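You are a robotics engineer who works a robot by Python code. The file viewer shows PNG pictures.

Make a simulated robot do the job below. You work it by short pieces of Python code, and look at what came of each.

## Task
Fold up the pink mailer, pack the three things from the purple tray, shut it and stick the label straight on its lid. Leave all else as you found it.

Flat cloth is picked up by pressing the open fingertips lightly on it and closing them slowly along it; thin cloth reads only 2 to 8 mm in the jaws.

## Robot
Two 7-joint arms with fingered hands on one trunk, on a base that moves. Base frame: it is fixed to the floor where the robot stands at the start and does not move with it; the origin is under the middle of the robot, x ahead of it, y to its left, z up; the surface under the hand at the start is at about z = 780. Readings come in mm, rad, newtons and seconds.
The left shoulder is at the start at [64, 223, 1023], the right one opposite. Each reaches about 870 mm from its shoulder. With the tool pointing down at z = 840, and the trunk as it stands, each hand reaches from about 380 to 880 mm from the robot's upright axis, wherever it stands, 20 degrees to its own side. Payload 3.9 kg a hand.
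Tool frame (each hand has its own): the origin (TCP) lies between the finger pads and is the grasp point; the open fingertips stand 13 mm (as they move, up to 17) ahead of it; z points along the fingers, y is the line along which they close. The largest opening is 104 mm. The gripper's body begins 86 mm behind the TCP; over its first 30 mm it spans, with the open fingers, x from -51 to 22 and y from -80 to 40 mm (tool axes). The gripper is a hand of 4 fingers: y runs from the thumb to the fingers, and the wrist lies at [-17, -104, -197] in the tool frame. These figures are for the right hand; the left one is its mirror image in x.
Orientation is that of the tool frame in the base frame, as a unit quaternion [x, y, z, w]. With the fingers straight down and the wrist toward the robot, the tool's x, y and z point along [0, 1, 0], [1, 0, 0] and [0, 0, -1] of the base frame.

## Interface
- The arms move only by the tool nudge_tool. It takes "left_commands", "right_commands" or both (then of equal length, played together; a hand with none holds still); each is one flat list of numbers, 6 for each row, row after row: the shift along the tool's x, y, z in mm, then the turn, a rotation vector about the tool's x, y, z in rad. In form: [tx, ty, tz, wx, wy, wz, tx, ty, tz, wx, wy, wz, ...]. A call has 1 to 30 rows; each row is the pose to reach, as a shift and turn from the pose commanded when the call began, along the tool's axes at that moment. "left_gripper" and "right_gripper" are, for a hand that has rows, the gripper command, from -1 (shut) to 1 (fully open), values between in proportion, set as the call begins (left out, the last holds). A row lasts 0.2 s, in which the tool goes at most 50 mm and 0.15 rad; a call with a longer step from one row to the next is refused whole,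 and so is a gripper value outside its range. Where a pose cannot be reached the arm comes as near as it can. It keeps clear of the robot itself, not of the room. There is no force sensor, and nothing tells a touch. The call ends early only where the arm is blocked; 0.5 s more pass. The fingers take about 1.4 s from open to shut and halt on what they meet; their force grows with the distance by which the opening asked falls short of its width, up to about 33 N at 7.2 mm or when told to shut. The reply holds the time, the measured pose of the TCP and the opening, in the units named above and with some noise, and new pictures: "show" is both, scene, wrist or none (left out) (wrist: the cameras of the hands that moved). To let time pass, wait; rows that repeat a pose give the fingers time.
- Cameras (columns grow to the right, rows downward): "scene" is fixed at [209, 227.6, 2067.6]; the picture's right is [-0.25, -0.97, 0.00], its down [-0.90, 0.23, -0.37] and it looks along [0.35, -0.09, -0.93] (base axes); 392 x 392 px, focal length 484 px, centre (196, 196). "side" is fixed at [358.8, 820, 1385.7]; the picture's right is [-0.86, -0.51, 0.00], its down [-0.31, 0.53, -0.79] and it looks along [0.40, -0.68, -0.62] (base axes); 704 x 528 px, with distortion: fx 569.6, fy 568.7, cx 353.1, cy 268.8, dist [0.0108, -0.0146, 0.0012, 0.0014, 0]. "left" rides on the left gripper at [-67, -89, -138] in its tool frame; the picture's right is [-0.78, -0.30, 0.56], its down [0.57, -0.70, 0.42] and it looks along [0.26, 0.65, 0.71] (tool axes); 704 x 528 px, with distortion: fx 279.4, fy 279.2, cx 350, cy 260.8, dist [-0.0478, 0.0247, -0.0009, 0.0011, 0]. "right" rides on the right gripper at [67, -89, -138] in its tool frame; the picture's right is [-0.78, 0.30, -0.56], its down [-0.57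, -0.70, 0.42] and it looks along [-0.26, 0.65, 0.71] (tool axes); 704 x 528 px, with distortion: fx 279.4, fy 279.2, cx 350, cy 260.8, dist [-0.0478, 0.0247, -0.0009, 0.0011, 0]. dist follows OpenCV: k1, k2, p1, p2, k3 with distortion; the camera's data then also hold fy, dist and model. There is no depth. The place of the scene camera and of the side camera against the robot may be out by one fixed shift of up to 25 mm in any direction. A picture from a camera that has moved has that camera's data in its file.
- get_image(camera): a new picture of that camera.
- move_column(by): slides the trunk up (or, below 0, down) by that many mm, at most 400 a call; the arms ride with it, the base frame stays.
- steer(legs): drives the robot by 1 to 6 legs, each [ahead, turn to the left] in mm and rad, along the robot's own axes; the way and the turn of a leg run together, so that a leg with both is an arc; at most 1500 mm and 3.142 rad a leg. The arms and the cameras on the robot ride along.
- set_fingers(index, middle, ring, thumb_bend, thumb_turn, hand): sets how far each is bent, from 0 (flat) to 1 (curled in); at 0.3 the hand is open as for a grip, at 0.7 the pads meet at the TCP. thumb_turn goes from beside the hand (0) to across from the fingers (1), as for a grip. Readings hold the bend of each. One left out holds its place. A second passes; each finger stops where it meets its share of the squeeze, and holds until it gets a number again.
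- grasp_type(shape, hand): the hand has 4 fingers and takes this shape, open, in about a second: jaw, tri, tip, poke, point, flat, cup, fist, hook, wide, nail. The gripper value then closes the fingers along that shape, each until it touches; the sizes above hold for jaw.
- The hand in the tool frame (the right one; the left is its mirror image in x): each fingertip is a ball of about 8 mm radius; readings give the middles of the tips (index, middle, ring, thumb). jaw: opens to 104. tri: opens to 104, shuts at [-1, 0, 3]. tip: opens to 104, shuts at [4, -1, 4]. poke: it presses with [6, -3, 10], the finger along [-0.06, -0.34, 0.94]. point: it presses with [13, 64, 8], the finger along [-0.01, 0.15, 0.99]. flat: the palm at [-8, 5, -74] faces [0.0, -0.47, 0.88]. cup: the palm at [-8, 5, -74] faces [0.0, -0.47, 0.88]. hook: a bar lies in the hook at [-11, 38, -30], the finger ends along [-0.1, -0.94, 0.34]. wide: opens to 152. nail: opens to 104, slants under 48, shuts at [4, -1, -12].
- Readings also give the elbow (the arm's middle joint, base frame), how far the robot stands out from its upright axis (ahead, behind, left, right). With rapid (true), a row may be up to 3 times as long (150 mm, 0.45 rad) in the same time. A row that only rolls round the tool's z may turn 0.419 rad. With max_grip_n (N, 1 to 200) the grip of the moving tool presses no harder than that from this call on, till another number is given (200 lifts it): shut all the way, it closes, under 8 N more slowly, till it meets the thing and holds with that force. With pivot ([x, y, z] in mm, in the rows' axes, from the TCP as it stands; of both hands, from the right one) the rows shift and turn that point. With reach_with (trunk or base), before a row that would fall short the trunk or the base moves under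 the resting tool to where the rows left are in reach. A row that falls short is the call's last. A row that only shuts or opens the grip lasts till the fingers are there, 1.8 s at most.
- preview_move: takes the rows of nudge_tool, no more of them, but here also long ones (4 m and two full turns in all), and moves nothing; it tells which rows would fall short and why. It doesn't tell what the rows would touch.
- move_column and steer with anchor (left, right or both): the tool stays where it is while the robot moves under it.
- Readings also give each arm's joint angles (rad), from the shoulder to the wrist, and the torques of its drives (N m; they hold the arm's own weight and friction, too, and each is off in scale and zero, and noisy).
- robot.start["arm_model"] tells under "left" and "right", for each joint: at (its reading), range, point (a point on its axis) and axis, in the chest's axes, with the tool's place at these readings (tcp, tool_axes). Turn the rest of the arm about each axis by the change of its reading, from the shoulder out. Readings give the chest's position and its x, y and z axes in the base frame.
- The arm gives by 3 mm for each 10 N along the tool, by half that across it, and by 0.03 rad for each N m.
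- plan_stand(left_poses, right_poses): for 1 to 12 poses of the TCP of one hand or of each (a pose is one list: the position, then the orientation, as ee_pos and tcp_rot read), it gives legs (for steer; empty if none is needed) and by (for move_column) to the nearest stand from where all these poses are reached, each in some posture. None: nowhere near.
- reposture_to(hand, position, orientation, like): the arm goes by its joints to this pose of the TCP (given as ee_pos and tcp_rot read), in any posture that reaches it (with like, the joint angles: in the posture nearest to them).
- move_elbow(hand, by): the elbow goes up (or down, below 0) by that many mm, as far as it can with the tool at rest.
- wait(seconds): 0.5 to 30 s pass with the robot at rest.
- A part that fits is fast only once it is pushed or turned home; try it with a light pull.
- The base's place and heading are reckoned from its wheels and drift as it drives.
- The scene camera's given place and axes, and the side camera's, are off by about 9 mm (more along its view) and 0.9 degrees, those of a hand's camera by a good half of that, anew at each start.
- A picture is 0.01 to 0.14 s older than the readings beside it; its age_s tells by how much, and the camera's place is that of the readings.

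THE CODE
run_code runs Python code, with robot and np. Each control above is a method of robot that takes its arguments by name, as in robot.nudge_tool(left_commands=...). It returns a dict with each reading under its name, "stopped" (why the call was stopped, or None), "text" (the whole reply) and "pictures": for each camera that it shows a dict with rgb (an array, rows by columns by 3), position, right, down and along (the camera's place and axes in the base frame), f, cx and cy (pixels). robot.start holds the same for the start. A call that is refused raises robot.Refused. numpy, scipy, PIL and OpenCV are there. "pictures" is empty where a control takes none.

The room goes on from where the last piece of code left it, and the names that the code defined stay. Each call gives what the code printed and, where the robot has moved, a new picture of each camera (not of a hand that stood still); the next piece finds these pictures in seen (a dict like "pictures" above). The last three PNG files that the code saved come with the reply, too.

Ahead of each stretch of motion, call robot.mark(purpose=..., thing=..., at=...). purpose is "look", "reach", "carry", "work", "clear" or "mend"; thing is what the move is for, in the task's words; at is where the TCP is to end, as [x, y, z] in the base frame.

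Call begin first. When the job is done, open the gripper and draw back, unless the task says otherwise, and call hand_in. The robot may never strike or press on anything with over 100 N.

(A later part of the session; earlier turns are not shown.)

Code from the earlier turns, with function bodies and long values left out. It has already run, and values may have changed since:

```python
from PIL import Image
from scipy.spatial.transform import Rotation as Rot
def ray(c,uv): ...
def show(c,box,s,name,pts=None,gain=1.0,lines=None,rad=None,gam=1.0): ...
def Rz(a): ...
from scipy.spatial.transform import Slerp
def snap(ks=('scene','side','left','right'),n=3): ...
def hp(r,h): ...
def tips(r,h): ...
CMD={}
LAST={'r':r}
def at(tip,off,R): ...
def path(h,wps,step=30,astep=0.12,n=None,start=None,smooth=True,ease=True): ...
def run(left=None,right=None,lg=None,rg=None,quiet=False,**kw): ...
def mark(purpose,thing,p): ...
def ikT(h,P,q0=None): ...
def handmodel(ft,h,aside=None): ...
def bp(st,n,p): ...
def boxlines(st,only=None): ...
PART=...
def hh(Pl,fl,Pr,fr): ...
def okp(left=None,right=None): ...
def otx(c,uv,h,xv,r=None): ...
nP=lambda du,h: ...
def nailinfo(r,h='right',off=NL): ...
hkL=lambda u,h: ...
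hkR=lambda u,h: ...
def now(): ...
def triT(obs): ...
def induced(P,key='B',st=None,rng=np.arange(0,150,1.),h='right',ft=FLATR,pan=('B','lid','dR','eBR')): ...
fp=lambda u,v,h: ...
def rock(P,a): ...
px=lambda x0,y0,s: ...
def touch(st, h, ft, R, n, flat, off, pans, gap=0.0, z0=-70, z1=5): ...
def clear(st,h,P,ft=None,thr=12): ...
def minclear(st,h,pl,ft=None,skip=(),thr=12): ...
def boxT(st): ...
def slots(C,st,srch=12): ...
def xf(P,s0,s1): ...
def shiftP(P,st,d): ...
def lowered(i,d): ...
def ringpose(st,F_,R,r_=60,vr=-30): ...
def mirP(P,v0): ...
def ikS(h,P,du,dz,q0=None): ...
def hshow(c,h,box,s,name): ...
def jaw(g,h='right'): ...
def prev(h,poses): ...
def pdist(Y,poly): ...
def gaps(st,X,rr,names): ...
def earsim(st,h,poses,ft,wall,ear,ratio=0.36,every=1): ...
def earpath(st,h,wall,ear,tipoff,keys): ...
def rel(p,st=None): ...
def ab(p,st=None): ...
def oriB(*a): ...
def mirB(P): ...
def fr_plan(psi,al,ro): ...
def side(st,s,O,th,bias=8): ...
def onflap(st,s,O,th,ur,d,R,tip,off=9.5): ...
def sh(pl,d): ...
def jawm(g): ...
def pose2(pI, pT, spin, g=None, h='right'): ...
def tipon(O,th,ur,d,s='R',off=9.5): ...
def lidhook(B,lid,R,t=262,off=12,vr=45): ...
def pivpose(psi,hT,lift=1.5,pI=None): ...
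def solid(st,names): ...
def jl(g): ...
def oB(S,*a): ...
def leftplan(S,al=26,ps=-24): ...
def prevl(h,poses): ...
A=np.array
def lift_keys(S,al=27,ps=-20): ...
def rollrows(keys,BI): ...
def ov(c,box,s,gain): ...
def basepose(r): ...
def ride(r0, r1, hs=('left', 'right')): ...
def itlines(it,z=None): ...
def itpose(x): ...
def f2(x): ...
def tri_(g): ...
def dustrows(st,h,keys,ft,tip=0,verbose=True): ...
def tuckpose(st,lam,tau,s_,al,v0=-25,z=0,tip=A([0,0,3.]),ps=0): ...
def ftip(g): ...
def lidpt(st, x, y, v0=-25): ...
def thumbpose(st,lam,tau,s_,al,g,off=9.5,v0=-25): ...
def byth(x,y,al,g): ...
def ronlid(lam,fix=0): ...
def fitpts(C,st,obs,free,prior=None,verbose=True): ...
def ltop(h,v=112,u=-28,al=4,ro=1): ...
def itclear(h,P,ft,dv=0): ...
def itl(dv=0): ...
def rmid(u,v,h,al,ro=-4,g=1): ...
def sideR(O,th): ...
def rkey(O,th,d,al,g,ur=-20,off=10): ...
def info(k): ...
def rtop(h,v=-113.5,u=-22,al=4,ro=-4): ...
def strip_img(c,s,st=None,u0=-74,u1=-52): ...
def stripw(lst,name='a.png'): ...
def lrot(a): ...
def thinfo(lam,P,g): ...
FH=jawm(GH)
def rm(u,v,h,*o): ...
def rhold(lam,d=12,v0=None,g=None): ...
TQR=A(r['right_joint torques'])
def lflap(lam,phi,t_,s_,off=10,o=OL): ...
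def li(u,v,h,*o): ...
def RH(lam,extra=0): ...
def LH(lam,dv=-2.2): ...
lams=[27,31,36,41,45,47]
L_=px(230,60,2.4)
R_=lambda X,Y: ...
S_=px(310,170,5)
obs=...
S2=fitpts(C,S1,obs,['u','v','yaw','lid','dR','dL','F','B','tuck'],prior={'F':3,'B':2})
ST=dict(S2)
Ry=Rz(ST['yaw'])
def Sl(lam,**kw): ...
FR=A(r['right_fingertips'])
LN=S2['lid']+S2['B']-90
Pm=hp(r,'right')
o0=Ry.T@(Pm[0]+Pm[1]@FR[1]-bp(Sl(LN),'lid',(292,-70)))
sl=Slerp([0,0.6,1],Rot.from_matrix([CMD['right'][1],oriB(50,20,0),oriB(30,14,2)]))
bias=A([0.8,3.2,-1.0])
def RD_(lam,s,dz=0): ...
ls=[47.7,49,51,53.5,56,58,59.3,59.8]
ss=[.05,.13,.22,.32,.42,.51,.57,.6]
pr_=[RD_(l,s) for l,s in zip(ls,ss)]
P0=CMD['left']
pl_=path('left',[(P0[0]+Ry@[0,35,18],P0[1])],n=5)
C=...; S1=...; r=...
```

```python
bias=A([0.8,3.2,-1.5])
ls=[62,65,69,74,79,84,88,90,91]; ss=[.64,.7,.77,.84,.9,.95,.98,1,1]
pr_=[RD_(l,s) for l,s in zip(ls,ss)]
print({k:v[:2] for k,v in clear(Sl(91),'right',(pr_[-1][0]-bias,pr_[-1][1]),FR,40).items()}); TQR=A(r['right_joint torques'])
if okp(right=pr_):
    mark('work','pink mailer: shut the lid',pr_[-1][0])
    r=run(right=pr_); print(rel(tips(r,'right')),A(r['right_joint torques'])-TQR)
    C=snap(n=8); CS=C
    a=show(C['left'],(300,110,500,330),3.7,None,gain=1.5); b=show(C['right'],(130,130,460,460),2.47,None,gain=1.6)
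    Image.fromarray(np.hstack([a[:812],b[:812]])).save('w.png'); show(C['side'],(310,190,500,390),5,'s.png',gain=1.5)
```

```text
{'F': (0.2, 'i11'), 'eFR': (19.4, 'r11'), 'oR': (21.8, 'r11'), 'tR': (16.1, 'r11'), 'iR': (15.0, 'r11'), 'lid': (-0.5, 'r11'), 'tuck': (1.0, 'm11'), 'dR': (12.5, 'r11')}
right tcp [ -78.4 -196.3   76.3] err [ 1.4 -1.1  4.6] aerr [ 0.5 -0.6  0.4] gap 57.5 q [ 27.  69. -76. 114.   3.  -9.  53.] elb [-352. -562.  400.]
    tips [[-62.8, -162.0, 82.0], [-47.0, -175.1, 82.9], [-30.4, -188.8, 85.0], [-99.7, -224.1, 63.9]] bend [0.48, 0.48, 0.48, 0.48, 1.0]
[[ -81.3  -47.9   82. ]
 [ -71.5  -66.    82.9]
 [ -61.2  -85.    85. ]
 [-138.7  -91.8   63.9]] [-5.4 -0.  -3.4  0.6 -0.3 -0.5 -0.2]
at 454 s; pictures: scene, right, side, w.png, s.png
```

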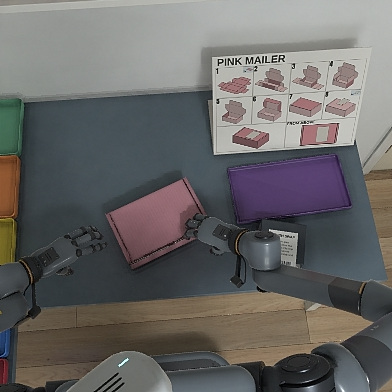

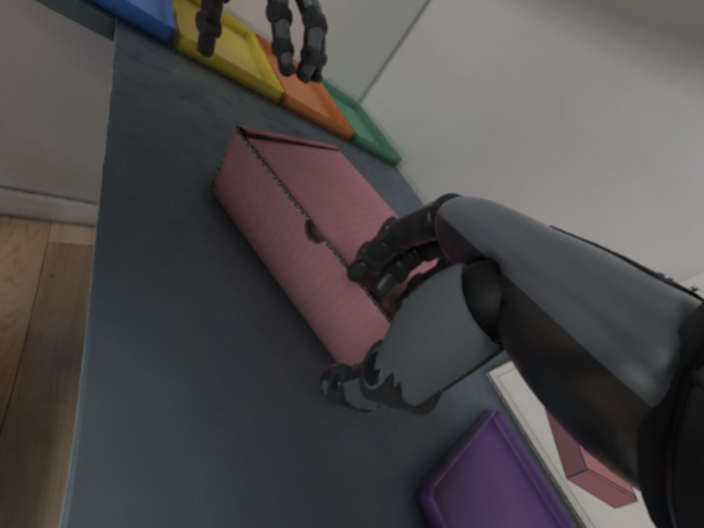

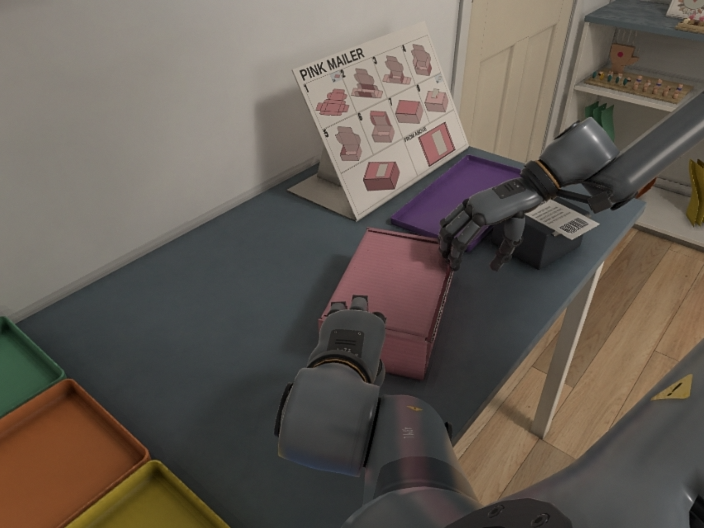

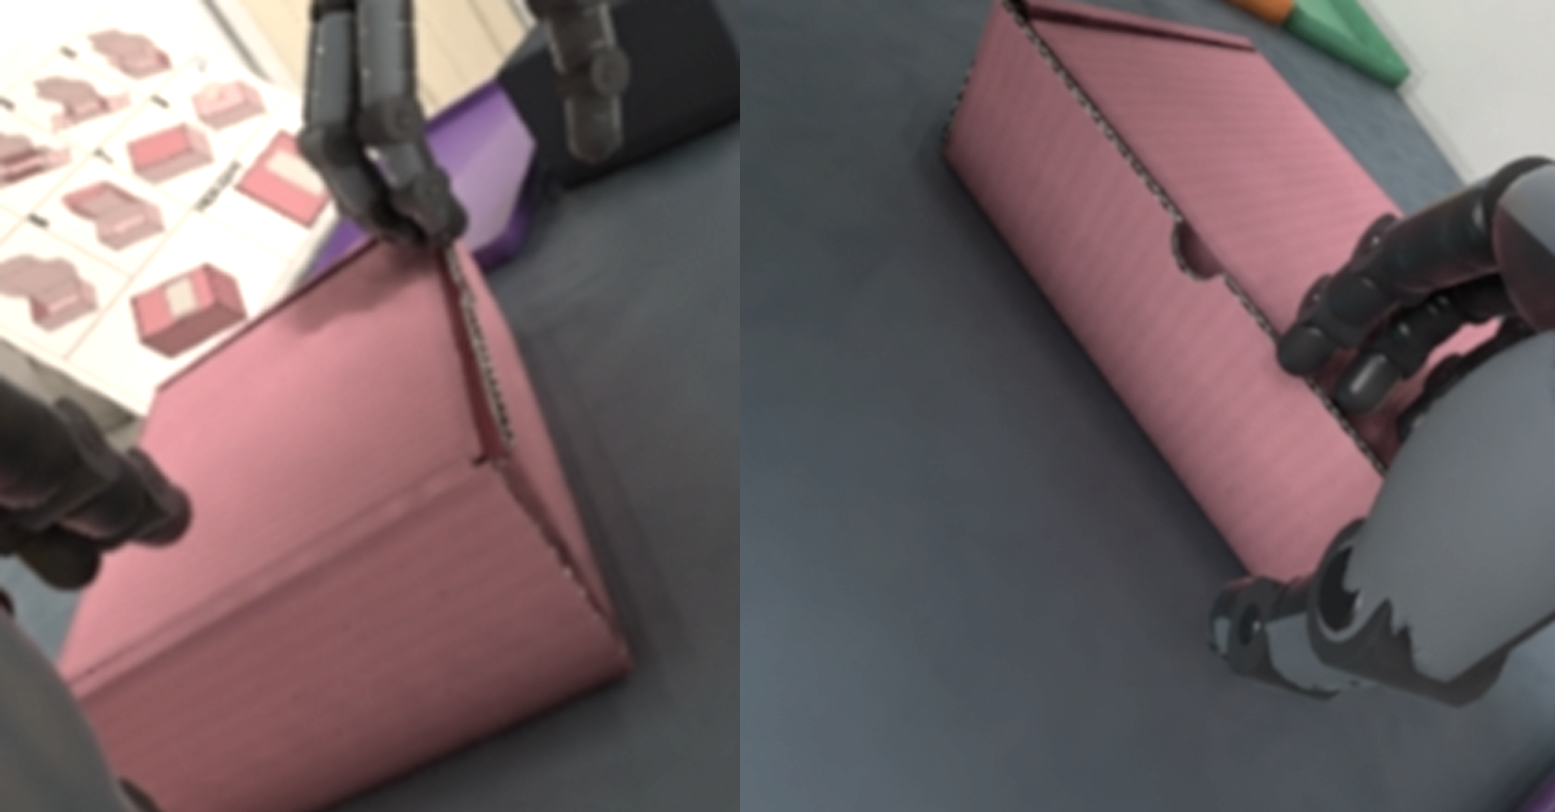

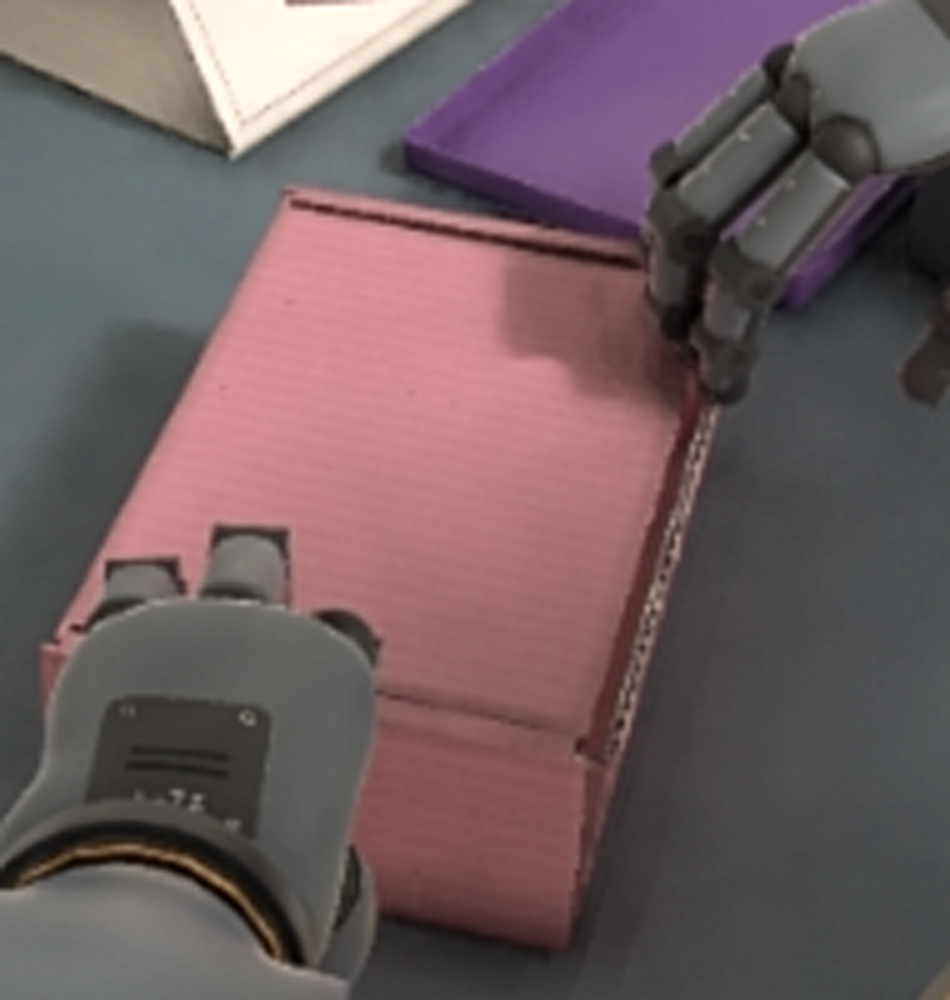

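```python
P0=CMD['right']; P1=(P0[0]+Ry@[1,0,24],P0[1])
mark('clear','pink mailer: lid',P1[0])
r=run(right=path('right',[P1],n=5)); print(rel(tips(r,'right')))
C=snap(n=8)
a=show(C['left'],(300,110,500,330),3.7,None,gain=1.5); b=show(C['right'],(130,130,460,460),2.47,None,gain=1.6)
Image.fromarray(np.hstack([a[:812],b[:812]])).save('w.png'); show(C['side'],(310,190,500,390),5,'s.png',gain=1.5)
```

```text
right tcp [ -80.9 -199.1   97. ] err [-2.  -4.2  1.3] aerr [ 0.1 -0.2  0.4] gap 56.4 q [ 30.  73. -77. 118.   5. -11.  54.] elb [-348. -571.  419.]
    tips [[-66.6, -164.6, 102.4], [-50.1, -176.9, 101.8], [-32.8, -191.5, 105.2], [-102.2, -227.0, 84.9]] bend [0.48, 0.48, 0.48, 0.48, 1.0]
[[ -85.8  -48.9  102.4]
 [ -75.1  -66.6  101.8]
 [ -64.5  -86.5  105.2]
 [-142.1  -93.5   84.9]]
at 456 s; pictures: scene, right, side, w.png, s.png
```

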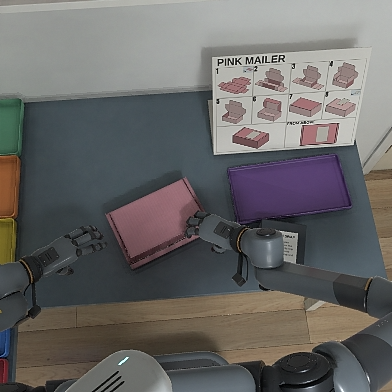

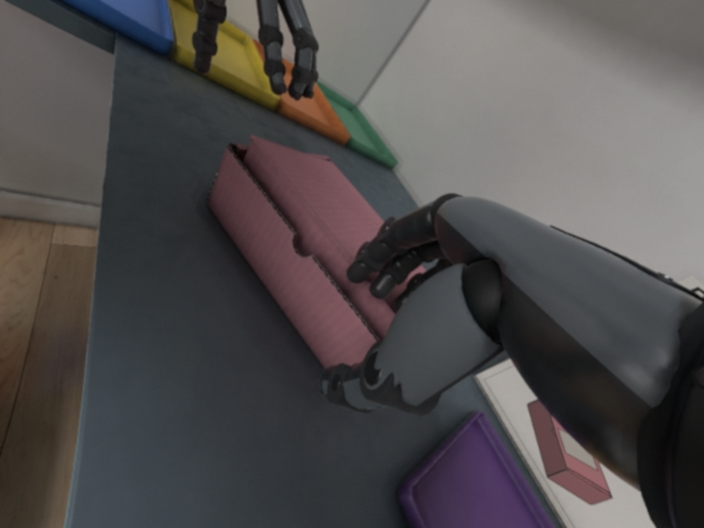

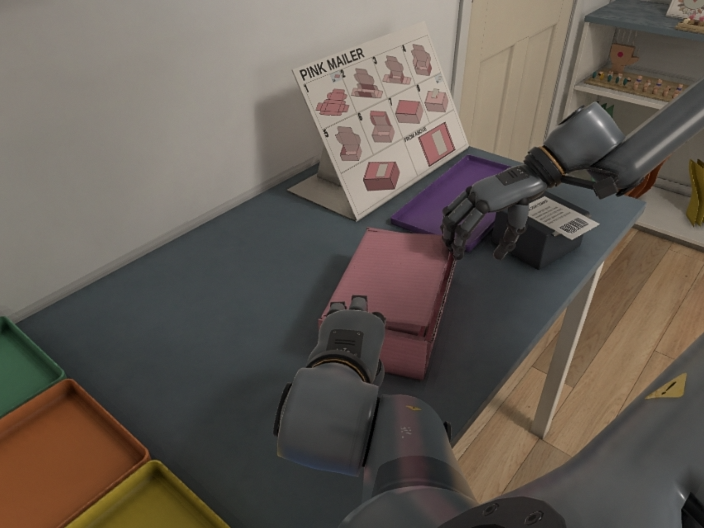

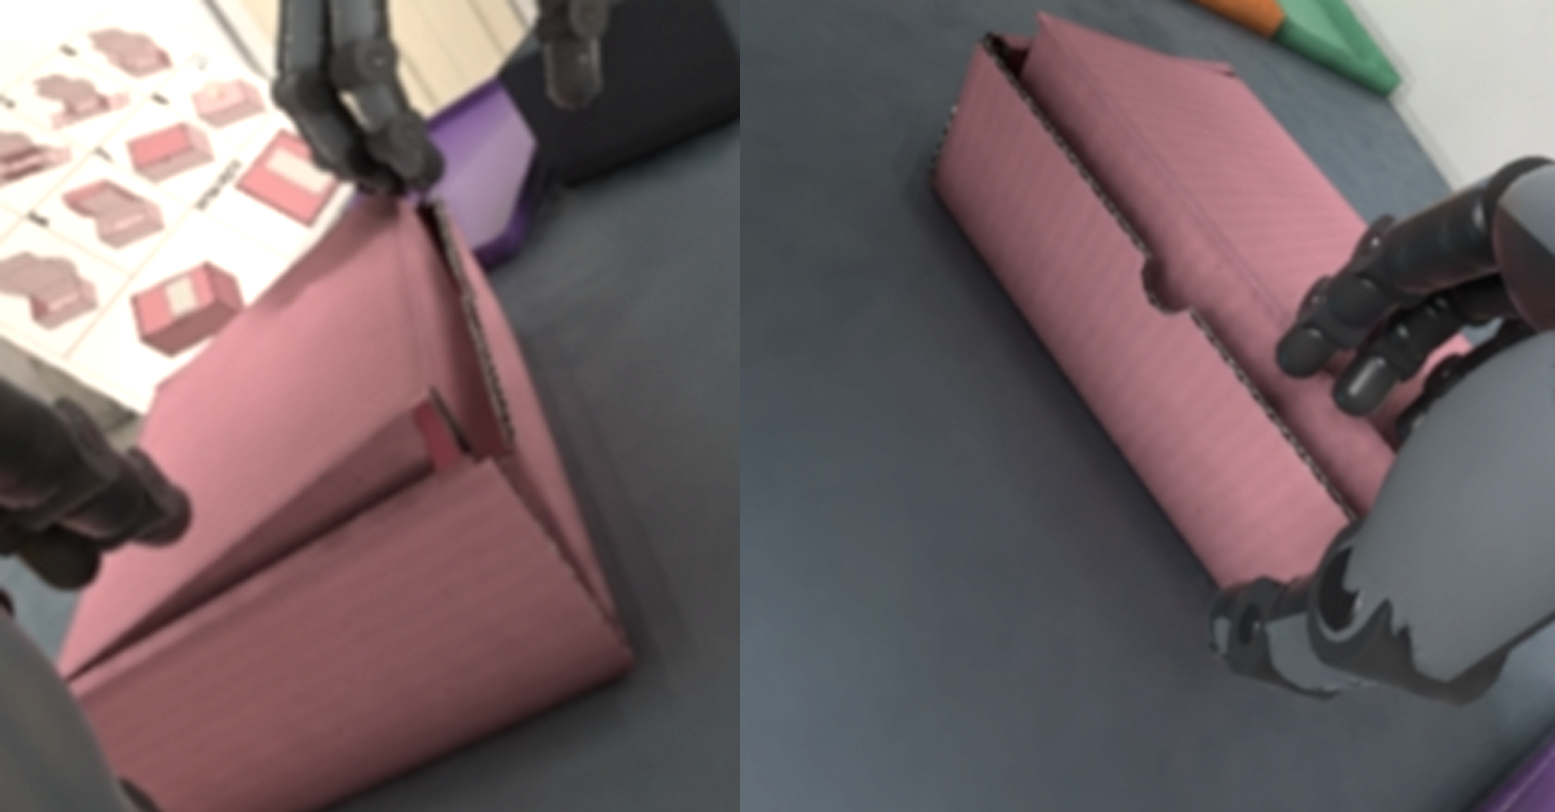

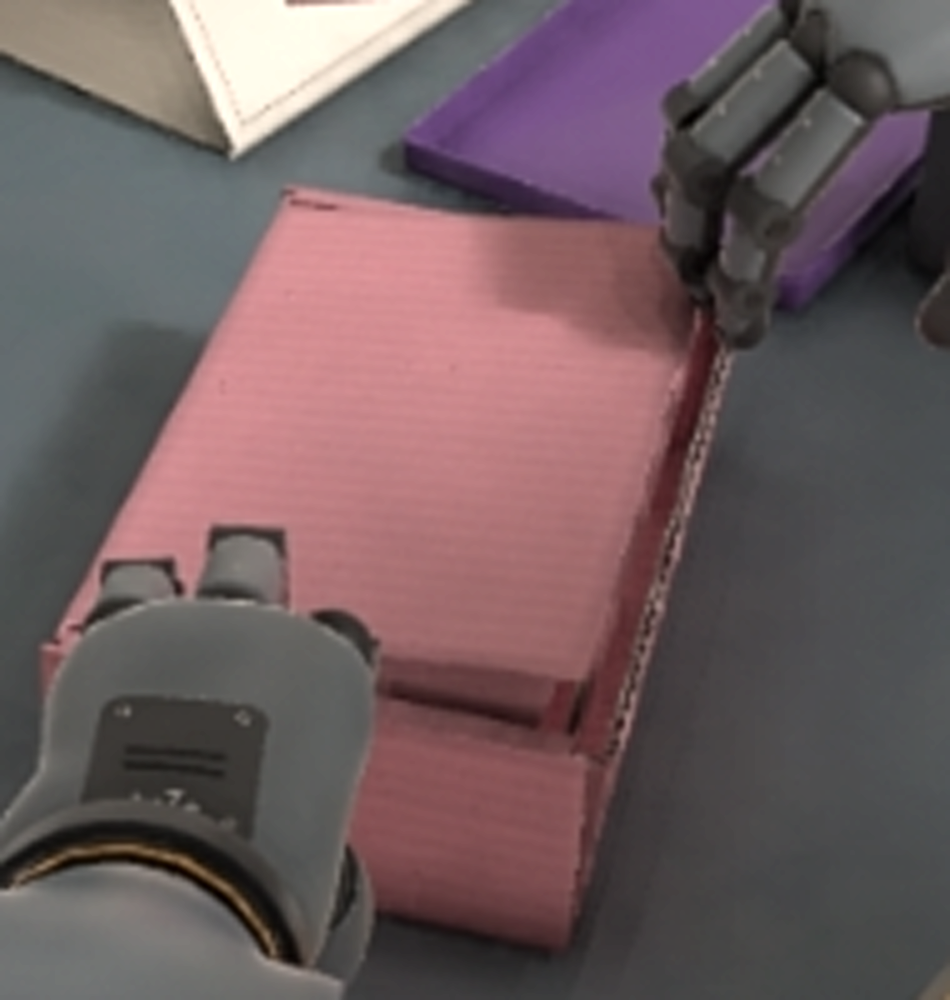

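```python
S_=px(310,190,5); L_=px(300,110,3.7); R_=lambda X,Y:A([130+(X-740)/2.47,130+Y/2.47])
obs=[('side','oL',(76,192,-1.5),S_(45,648)),('side','oL',(-76,192,-1.5),S_(585,760)),('side','oL',(-76,118,-1.5),S_(568,948)),('side','oR',(76,-192),S_(288,192)),('side','lid',(292,107,-1.5),S_(585,680)),
('left','lid',(292,107,-1.5),L_(430,392)),('left','oL',(-76,118,-1.5),L_(630,668)),('left','oL',(-76,192,-1.5),L_(495,460)),('left','F',(-147,-115),L_(437,203)),('left','oR',(76,-192),L_(160,385)),
('right','lid',(292,107,-1.5),R_(1042,14)),('right','F',(-147,115),R_(988,42)),('right','F',(-74,115,-1.5),R_(933,180)),('right','oL',(76,192),R_(1232,65))]
S2=fitpts(C,Sl(82),obs,['u','v','yaw','lid','F','B'],prior={'F':3,'B':1.5})
ST=dict(S2,dL=89,dR=88,tuck=105); Ry=Rz(ST['yaw'])
VT=-12
def fpose(lam,rf,al,g,v=VT,ps=0,off=9.5):
    f=jawm(g); return at(bp(Sl(lam),'lid',(292-rf,v,-off)),(f[0]+f[1])/2*[0,1,1],oriB(ps,al,0))
TH=[i for i,p in enumerate(PART) if p[0]=='t']
def tdist(lam,tau,P,g):
    S_,rr=handmodel(jawm(g),'right'); X=(P[0]+S_@P[1].T)[TH]; rr=rr[TH]
    X=np.concatenate([np.linspace(X[i],X[i+1],4) for i in range(len(X)-1)]); rr=np.concatenate([np.linspace(rr[i],rr[i+1],4) for i in range(len(rr)-1)])
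    R_,t_=boxT(Sl(lam,tuck=tau))['tuck']; Y=(X-t_)@R_; s=Y[:,0]-292
    d=np.hypot(s-np.clip(s,0,67),Y[:,2])-rr-1.5; return d.min(),s[-1],Y[-1,2]
def tau_of(lam,P,g):
    for tau in np.arange(-80,125,1.):
        d,s,z=tdist(lam,tau,P,g)
        if d<0: return tau,round(s),round(z)
q=A(LAST['r']['right_joint angles'])
for lam,rf,al,g in ((45,0,66,.4),(45,0,64,.15),(48,1,52,0),(55,4,35,-.1),(65,8,12,-.1),(74,11,-8,-.1),(80,14,-22,-.1),(80,14,-22,-.3),(82,15,-28,-.2)):
    P=fpose(lam,rf,al,g); q,e,ea,J,mg=ikT('right',P,q); t_=tau_of(lam,P,g)
    print(lam,al,g,'tau',t_,'thumb',rel(P[0]+P[1]@jawm(g)[3]),{k:v[:2] for k,v in clear(Sl(lam,tuck=t_[0] if t_ else 105),'right',P,jawm(g),14).items()},np.degrees(q).round(),round(mg),round(e))
```

```text
{'u': -3.9, 'v': -87.7, 'yaw': 22.1, 'lid': 81.8, 'F': 87.3, 'B': 90.5} res [1.7 0.5 0.8 1.5 3.  0.4 4.7 2.6 1.5 1.  1.1 1.1 2.9 1.6]
45 66 0.4 tau None thumb [-61.1 -12.  101.9] {'lid': (-0.2, 'r11'), 'tuck': (1.0, 'r11')} [-26.  -3. -29.  98. -13.  26.   1.] 20 0
45 64 0.15 tau (np.float64(84.0), 61, 29) thumb [-57.9 -12.  114.8] {'lid': (-0.1, 'r11'), 'tuck': (0.5, 't7')} [-25.   2. -32. 104.   0.  19. -10.] 25 0
48 52 0 tau (np.float64(60.0), 49, 33) thumb [-71.2 -12.  123.8] {'lid': (-0.0, 'm11'), 'tuck': (0.3, 't6')} [-28.  -0. -33. 113.  -5.   0.  -8.] 23 0
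55 35 -0.1 tau (np.float64(30.0), 42, 33) thumb [-89.7 -12.  127. ] {'lid': (-0.0, 'm11'), 'tuck': (0.2, 't6')} [-24.   7. -36. 118. -23. -24.  18.] 26 0
65 12 -0.1 tau (np.float64(-5.0), 41, 31) thumb [-109.2  -12.   128.3] {'lid': (-0.0, 'm11'), 'tuck': (-0.6, 't6')} [ -7.  18. -41. 123. -10. -61.  25.] 21 0
74 -8 -0.1 tau (np.float64(-35.0), 44, 28) thumb [-115.3  -12.   129.9] {'lid': (-0.0, 'm11'), 'tuck': (0.1, 't6')} [ 10.  21. -43. 119.   8. -85.  30.] 25 0
80 -22 -0.1 tau (np.float64(-56.0), 47, 26) thumb [-112.   -12.   130.7] {'lid': (-0.0, 'i11'), 'tuck': (0.2, 't7')} [ 29.  31. -52. 113.  32. -90.  43.] 25 0
80 -22 -0.3 tau (np.float64(-64.0), 36, 24) thumb [-102.5  -12.   126.6] {'lid': (-0.0, 'i11'), 'tuck': (0.1, 't6')} [ 40.  40. -63. 113.  41. -82.  53.] 31 0
82 -28 -0.2 tau (np.float64(-67.0), 44, 24) thumb [-104.5  -12.   129.5] {'lid': (-0.0, 'i11'), 'tuck': (-0.2, 't7')} [ 52.  43. -73. 110.  54. -78.  56.] 34 0
at 456 s; pictures: none, as the robot has not moved
```

```python
G6=jl(-0.6)
def lst(u,v,h,*o,g=-0.6): return at(ab((u,v,h)),jl(g)[0],oriB(*o))
LS=lst(86,-8,63,-92,12,-6)
w=[lst(45,150,128,-82,20,-2,g=0.3),lst(98,100,112,-88,14,-5,g=-0.4),lst(97,20,84,-92,12,-6),LS]
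pl_=path('left',w,step=32); print(len(pl_))
for i,P in enumerate(pl_):
    f=jl(max(-0.6,1-0.28*(i+1))); print(rel(P[0]+P[1]@f[0]),rel(P[0]+P[1]@f[3]),{k:v[:2] for k,v in clear(Sl(55),'left',P,f,16).items() if k[0]!='e'})
print(prevl('left',pl_))
def tpose(u,v,h,al,g,ps=0): return at(ab((u,v,h)),jawm(g)[3],oriB(ps,al,0))
for v in (-5,-35):
  for al,h in ((60,100),(68,103),(75,92),(82,84)):
    P=tpose(-62,v,h,al,0.6); q,e,ea,J,mg=ikT('right',P,A(LAST['r']['right_joint angles']))
    print(v,al,np.degrees(q).round(),round(mg),{k:x[:2] for k,x in clear(Sl(45),'right',P,jawm(.6),30).items() if k in('table','printer','label','printer2')},prev('right',path('right',[P],step=40)))
```

```text
11
[ -1.2 153.6 126.2] [ -8.3 251.4  85.3] {}
[ 18.9 156.2 127.6] [ 14.7 241.9  94.9] {}
[ 40.3 155.3 126.9] [ 38.8 228.7 101.9] {}
[ 63.  147.7 122.8] [ 64.6 208.1 104.6] {}
[ 84.3 128.6 117. ] [ 88.6 175.6 104.6] {}
[ 98.  105.8 110.9] [104.  142.9 102.5] {}
[103.1  77.5 104.5] [110.  114.5  96.5] {}
[103.1  47.9  95.6] [110.8  84.8  88. ] {}
[98.5 24.1 86.1] [106.9  61.   78.8] {}
[92.   7.  75.6] [100.5  43.8  68.4] {'B': (9.3, 'i11'), 'lid': (9.8, 'i11')}
[86. -8. 63.] [94.6 28.8 55.8] {'B': (3.0, 'i10'), 'lid': (4.0, 'i10')}
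ok
-5 60 [-27.  -5. -29. 100. -22.  18.   7.] 18 {} ok
-5 68 [-26.  -2. -30.  98. -11.  28.  -2.] 21 {} ok
-5 75 [-22.   0. -31.  92.  -4.  39.  -7.] 23 {} ok
-5 82 [-18.   2. -32.  84.   1.  51.  -9.] 25 {'table': (18.6, 'wrist')} ok
-35 60 [-25.  -3. -25. 100. -24.  18.  13.] 20 {} ok
-35 68 [-24.  -1. -27.  98. -13.  28.   4.] 22 {} ok
-35 75 [-21.   2. -28.  91.  -6.  40.  -2.] 25 {} ok
-35 82 [-18.   3. -29.  84.  -1.  52.  -5.] 26 {'table': (13.2, 'wrist')} ok
at 456 s; pictures: scene, side
```

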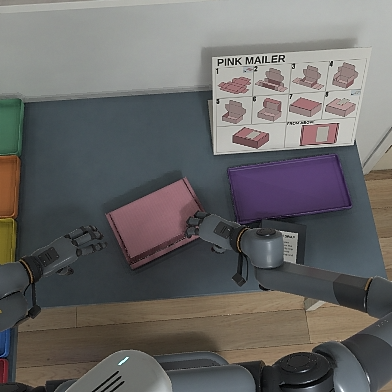

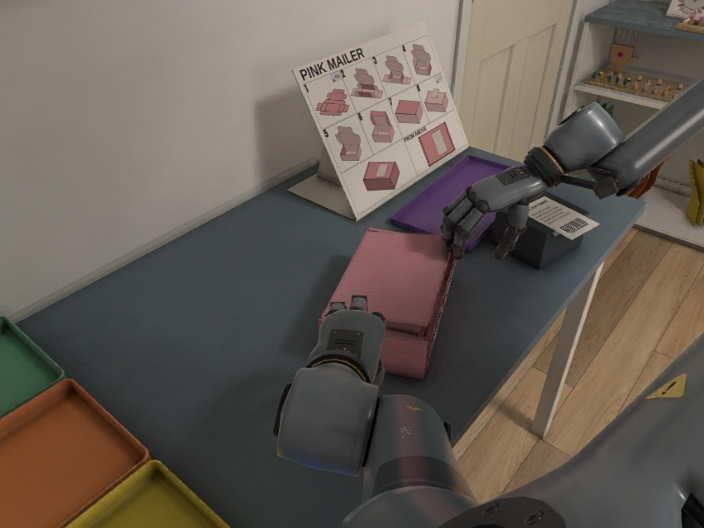

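```python
BL=A([1.0,-3,-1.5]); BR=A([1,3.2,-1])
wr=[at(ab((-72,-63,128)),FR[1],oriB(27,18,2)),at(ab((-58,-42,182)),jawm(.9)[1],oriB(14,38,1)),tpose(-100,-4,104,66,1)]
pr_=path('right',sh(wr,BR),step=26,astep=0.11); print(len(pr_))
for i,P in enumerate(pr_):
    f=jawm(min(1,0.1+0.28*i)); print(rel(P[0]-BR+P[1]@f[1]),rel(P[0]-BR+P[1]@f[3]),{k:v[:2] for k,v in clear(Sl(58),'right',(P[0]-BR,P[1]),f,16).items() if k[0]!='e'})
pl2=sh(pl_,BL)
if okp(left=pl2,right=pr_):
    mark('mend','pink mailer: tuck flap, set too far in to hold the lid',pr_[-1][0])
    r=run(left=pl2,right=pr_,lg=-0.6,rg=1); print(rel(tips(r,'left')),rel(tips(r,'right')))
    C=snap(n=6); S1=Sl(60)
    a=show(C['left'],(0,0,704,528),1,None,lines=boxlines(S1,['lid','tuck','F','B']),gain=1.3); b=show(C['right'],(0,0,704,528),1,None,lines=boxlines(S1,['lid','tuck','F']),gain=1.4)
    Image.fromarray(np.hstack([a,b])).save('w.png')
```

```text
12
[-75.6 -64.7 120.4] [-144.   -87.6  101.6] {'lid': (6.7, 'r8'), 'tuck': (-1.4, 'r11')}
[-69.8 -60.5 135.2] [-150.2  -85.9  107.6] {'lid': (3.7, 'r10'), 'tuck': (-2.1, 'r11')}
[-63.7 -55.5 149.8] [-155.4  -81.6  110.8] {'lid': (-1.1, 'r11'), 'tuck': (-2.6, 'r11')}
[-57.6 -49.6 164.7] [-159.4  -74.4  111.8] {'lid': (8.2, 'm11'), 'tuck': (7.9, 'm11')}
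[-56.2 -45.  176.2] [-157.   -63.2  112.8] {}
[-56.  -40.8 184.8] [-151.7  -51.5  112.4] {}
[-55.7 -35.9 192.4] [-144.2  -41.4  110.9] {}
[-54.7 -31.  198.8] [-135.4  -31.9  109.4] {}
[-53.3 -26.5 203.9] [-126.1  -23.5  108. ] {}
[-51.7 -22.4 207.6] [-117.1  -16.2  106.7] {}
[-50.  -18.6 210.3] [-108.5   -9.8  105.4] {}
[-48.2 -15.  212.2] [-100.   -4.  104.] {}
left tcp [ 81.4 -40.9  62.1] err [0.6 4.4 1.3] aerr [-0.1  0.3 -0. ] gap 20.0 q [  74.   36. -121.   61.   23.   32.   65.] elb [-183.  222.  447.]
    tips [[80.2, -61.0, 62.8], [98.5, -53.9, 60.6], [117.4, -47.4, 62.8], [74.0, -24.8, 55.7]] bend [0.62, 0.62, 0.62, 0.62, 1.0]
right tcp [ -73.7 -121.   160.8] err [-1.8 -4.1  2.4] aerr [-0.  -0.5  0.1] gap 95.3 q [-27.  13. -38. 113.  22.  22. -28.] elb [-583. -355.  239.]
    tips [[-54.2, -99.1, 209.6], [-44.1, -121.1, 214.1], [-37.6, -143.9, 215.8], [-95.0, -130.1, 105.6]] bend [0.33, 0.3, 0.3, 0.36, 0.98]
[[ 87.9  -6.9  62.8]
 [107.6  -7.2  60.6]
 [127.5  -8.3  62.8]
 [ 95.8  29.   55.7]] [[ -50.9    8.4  209.6]
 [ -49.8  -15.8  214.1]
 [ -52.4  -39.3  215.8]
 [-100.4   -5.   105.6]]
at 462 s; pictures: scene, right, left, side, w.png
```

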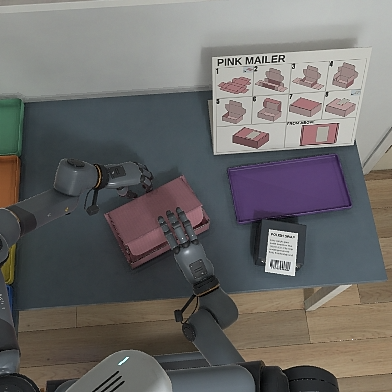

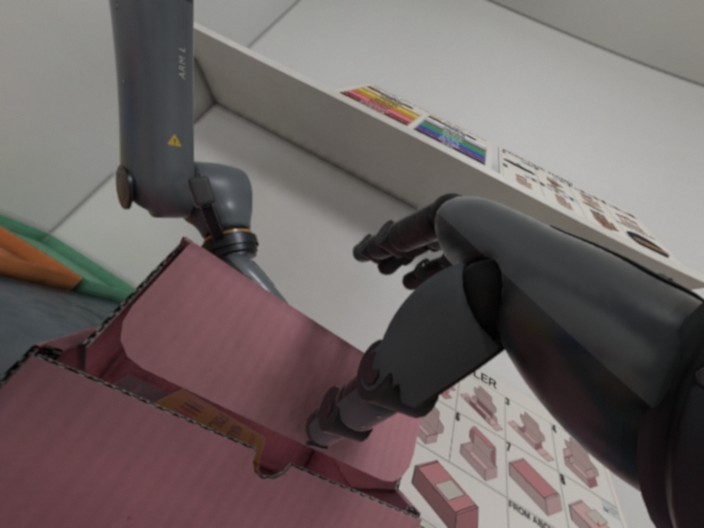

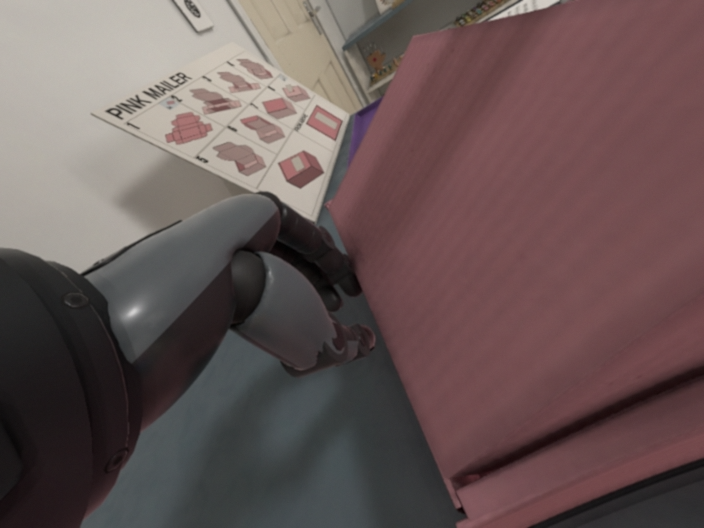

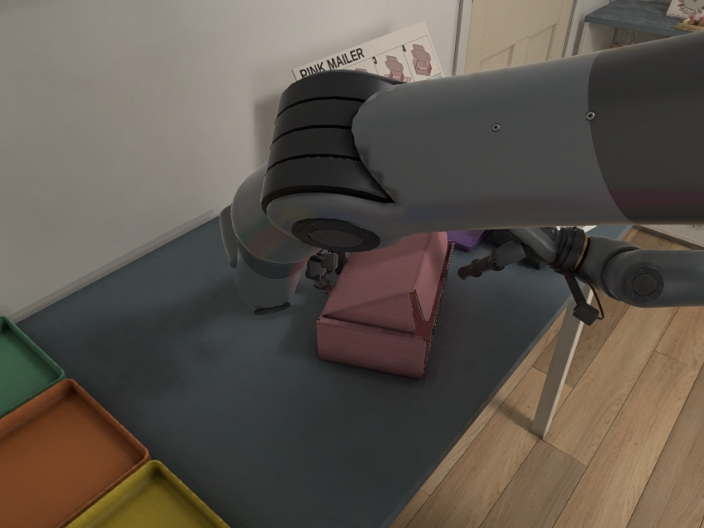

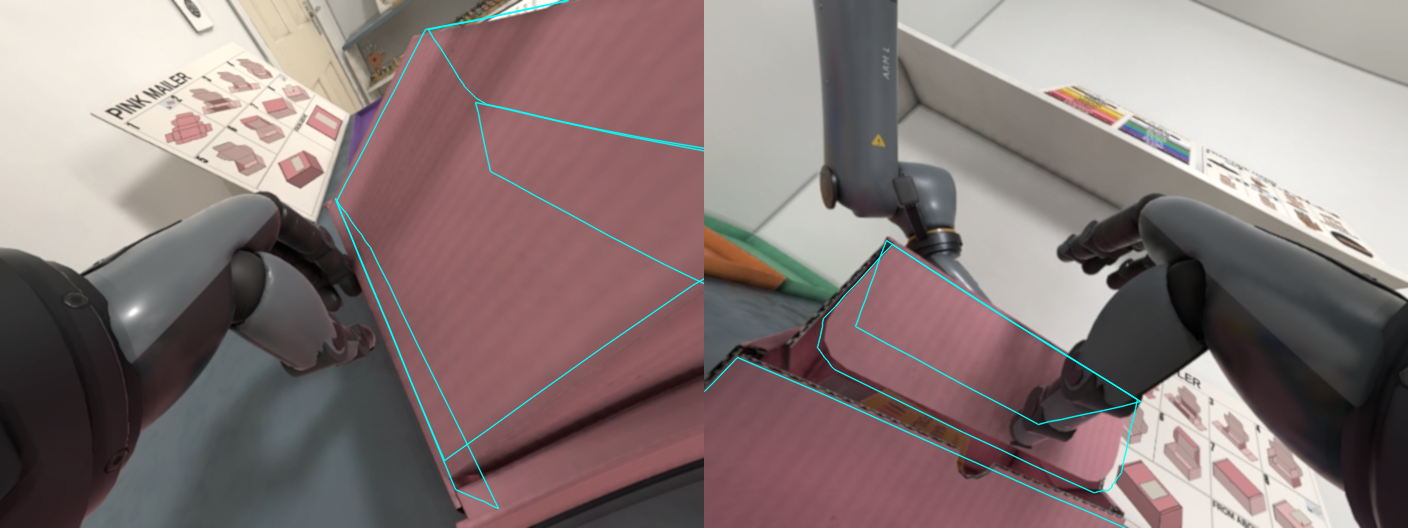

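```python
C=snap(n=10)
show(C['side'],(300,220,520,390),5,'s.png',gain=1.5); show(C['right'],(0,220,440,528),2.6,'r.png',gain=1.8)
W0=lambda x,y:A([x,y],float)
obs=[('right','lid',(292,107,-1.5),W0(184,237)),('right','F',(-147,115),W0(35,346)),('right','tuck',(342,103),W0(121,326)),('right','tuck',(359,84),W0(131,360)),('right','tuck',(359,-84),W0(390,484)),('right','F',(-135,0),W0(269,476)),
('side','lid',(292,107,-1.5),W0(412,293)),('side','oL',(76,192,-1.5),W0(318,320)),('side','oL',(-76,118,-1.5),W0(422,379)),('side','oL',(76,118,-1.5),W0(319,358)),('left','lid',(292,-107,-1.5),W0(413,36)),('left','oR',(76,-192),W0(328,205)),('left','oL',(76,192),W0(462,520))]
S2=fitpts(C,Sl(58),obs,['u','v','yaw','lid','F','B','tuck'],prior={'F':3,'B':1.5,'tuck':3})
for lam in (58,50,45,40): print(lam,{k:v[:2] for k,v in clear(dict(S2,lid=lam+90-S2['B']),'left',hp(r,'left'),A(r['left_fingertips']),40).items()})
print(rel(C['left']['t'],S2),rel(bp(S2,'tuck',(359,0)),S2),rel(bp(S2,'lid',(292,0)),S2),rel(tips(r,'right'),S2)[3],rel(tips(r,'left'),S2)[0])
```

```text
{'u': -2.5, 'v': -84.4, 'yaw': 23.6, 'lid': 61.4, 'F': 89.5, 'B': 88.1, 'tuck': 99.9} res [ 0.6  9.9 12.7  4.6  1.3 12.6  3.9  1.   1.5  0.5  1.3  2.1  3.7]
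58 {'B': (-0.9, 'i10'), 'lid': (0.4, 'i10')}
50 {'B': (-0.9, 'i10'), 'lid': (0.2, 'i10')}
45 {'B': (-0.9, 'i10'), 'lid': (0.1, 'i10')}
40 {'B': (-0.9, 'i10'), 'lid': (-0.0, 'i10'), 'dL': (35.8, 'cam')}
[ 48.8 130.1 187.7] [-72.   -0.   83.8] [-48.5  -0.  146.5] [-103.    -4.9  105.6] [ 85.1 -11.7  62.8]
at 467 s; pictures: s.png, r.png
```

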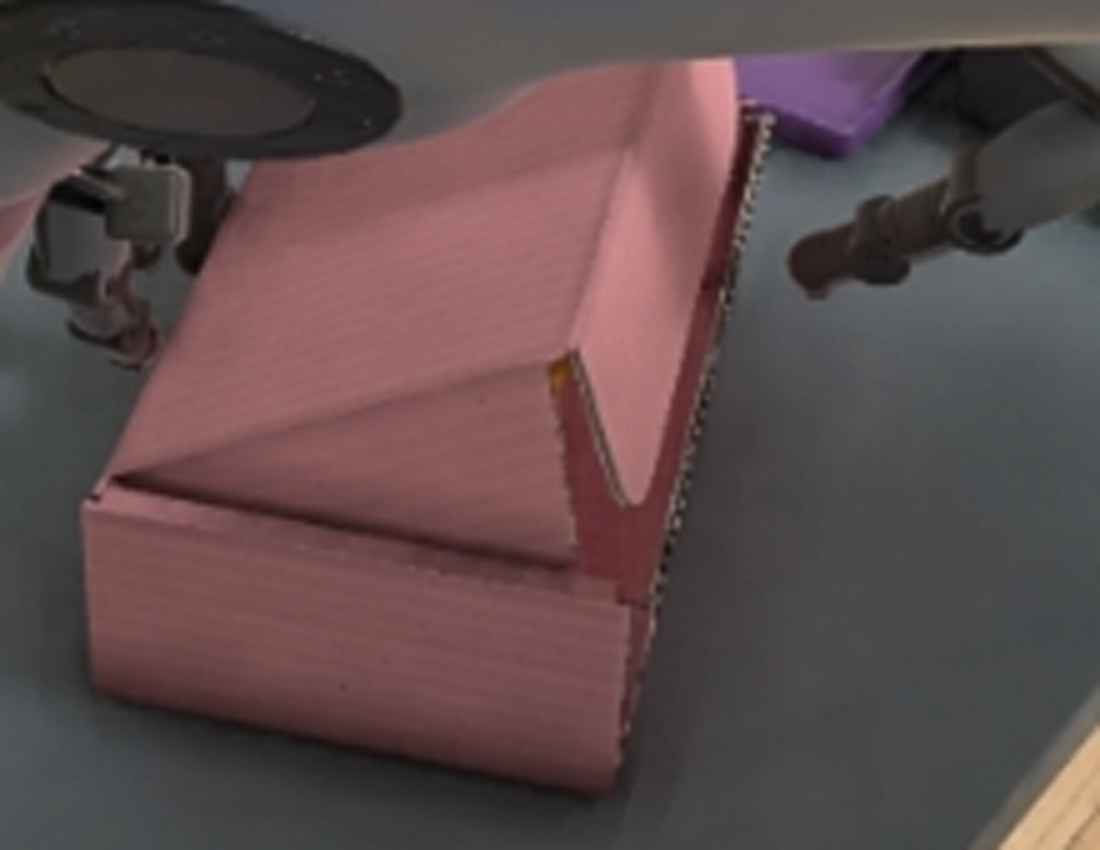

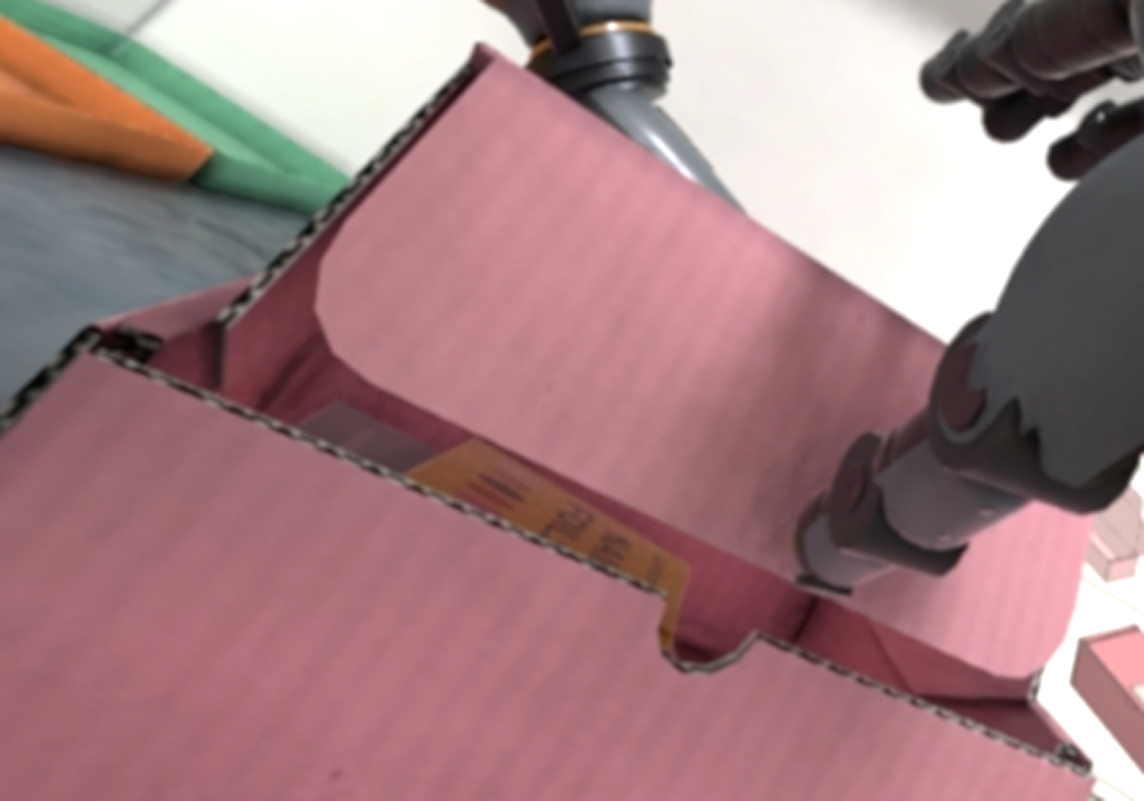

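```python
R_=px(0,220,2.6); S_=px(300,220,5)
obs=[('right','lid',(292,107,-1),R_(480,43)),('right','F',(-147,115),R_(92,348)),('right','F',(-147,-115),R_(1088,770)),('right','dL',(263,171.5),R_(222,322)),('right','tuck',(292,103,-1.5),R_(492,60)),
('side','lid',(292,107,-1.5),S_(568,350)),('side','oL',(76,192,-1.5),S_(85,500)),('side','oL',(-76,192,-1.5),S_(628,604)),('side','oL',(-76,118,-1.5),S_(610,793)),('side','oL',(76,118,-1.5),S_(92,692)),('side','F',(-147,-115),S_(768,118)),('side','dL',(263,171.5),S_(576,535)),('side','tuck',(356,92),S_(632,505)),
('left','lid',(292,-107,-1.5),W0(413,36)),('left','oR',(76,-192),W0(328,205)),('left','oL',(76,192),W0(462,520))]
S2=fitpts(C,Sl(58),obs,['u','v','yaw','lid','F','B','tuck'],prior={'F':3,'B':1.5,'tuck':3})
def onpanel(c,uv,st,n,z=0):
    R_p,t_p=boxT(st)[n]; d=ray(c,uv); nn=R_p[:,2]; X=c['t']+d*((t_p+nn*z-c['t'])@nn)/(d@nn); return X
for nm,uv in (('notch L',(665,595)),('notch R',(757,635)),('notch bottom',(697,669)),('corner L',(92,348))): print(nm,rel(onpanel(C['right'],R_(*uv),S2,'F'),S2))
for uv in ((378,385),(700,535),(1000,672)): print('tip',rel(onpanel(C['right'],R_(*uv),S2,'tuck',-1.5),S2))
print(rel(bp(S2,'tuck',(359,0)),S2),rel(bp(S2,'lid',(292,0)),S2),rel(C['right']['t'],S2))
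r=robot.get_image(camera='right'); print(r['right_fingertips'],r['right_finger_gap'],rel(tips(r,'right'),S2)[3])
show(C['right'],(230,380,400,500),6,'r.png',gain=1.9,pts=tips(r,'right')[3:],rad=8)
```

```text
{'u': -2.3, 'v': -84.5, 'yaw': 23.6, 'lid': 60.4, 'F': 89.1, 'B': 88.6, 'tuck': 102.4} res [0.6 2.7 4.7 3.  2.2 3.2 0.4 1.7 1.7 1.3 1.1 4.7 1.  2.4 2.  3.1]
notch L [-75.1  10.   74. ]
notch R [-75.1 -12.6  74. ]
notch bottom [-75.   -4.3  64.1]
corner L [-75.1 115.9  73.7]
tip [-71.3  78.6  84.6]
tip [-71.    8.5  85.3]
tip [-70.9 -79.3  85.8]
[-69.9   0.   84. ] [-48.6  -0.  147.5] [-236.    71.1  134.7]
Traceback (most recent call last):
  File "code271", line 11, in <module>
    r=robot.get_image(camera='right'); print(r['right_fingertips'],r['right_finger_gap'],rel(tips(r,'right'),S2)[3])
                                             ~^^^^^^^^^^^^^^^^^^^^
KeyError: 'right_fingertips'
at 469 s; pictures: none, as the robot has not moved
```

```python
r=LAST['r']; ST=dict(S2,dL=89,dR=88); Ry=Rz(ST['yaw'])
BR=A([1.6,4,-2])
P1=tpose(-90,-1.3,75,77,0.6); pa=path('right',sh([P1],BR),n=5)
P2=tpose(-67,-1.3,74.5,77,0.6); print({k:x[:2] for k,x in clear(ST,'right',P2,jawm(.6),30).items()},rel(P2[0]+P2[1]@jawm(.6)[1]))
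if okp(right=pa+sh([P2],BR)):
    mark('reach','pink mailer: tip of the tuck flap, through the notch',P2[0])
    r=run(right=pa,rg=0.6); print(rel(tips(r,'right')),r['right_fingertips'])
    C=snap(['right','side'],n=8); T_=tips(r,'right')
    show(C['right'],(200,250,480,480),4,'r.png',gain=2.0,pts=[T_[3],T_[3]+Ry@[15,0,0]],rad=8,lines=boxlines(ST,['F','tuck'])); show(C['side'],(380,220,520,340),7,'s.png',gain=1.5)
```

```text
{'F': (-4.6, 't9'), 'lid': (14.7, 'm11'), 'tuck': (0.3, 't9'), 'table': (27.1, 'wrist')} [-41.9 -12.3 170.6]
right tcp [ -74.4 -117.3  121.9] err [-1.  -3.5 -0.1] aerr [ 0.2 -0.3  0.3] gap 83.5 q [-17.  17. -44.  94.  24.  47. -23.] elb [-529. -379.  228.]
    tips [[-65.7, -101.9, 169.5], [-55.6, -121.6, 169.5], [-49.9, -143.5, 169.9], [-82.2, -120.5, 71.0]] bend [0.38, 0.38, 0.37, 0.38, 0.98]
[[-65.    9.5 169.5]
 [-63.7 -12.5 169.5]
 [-67.3 -34.9 169.9]
 [-87.6  -0.9  71. ]] [[10.5, 49.5, 3.4], [-11.5, 49.8, 4.6], [-33.9, 49.4, 0.9], [0.2, -51.5, 2.9]]
at 473 s; pictures: scene, right, side, r.png, s.png
```

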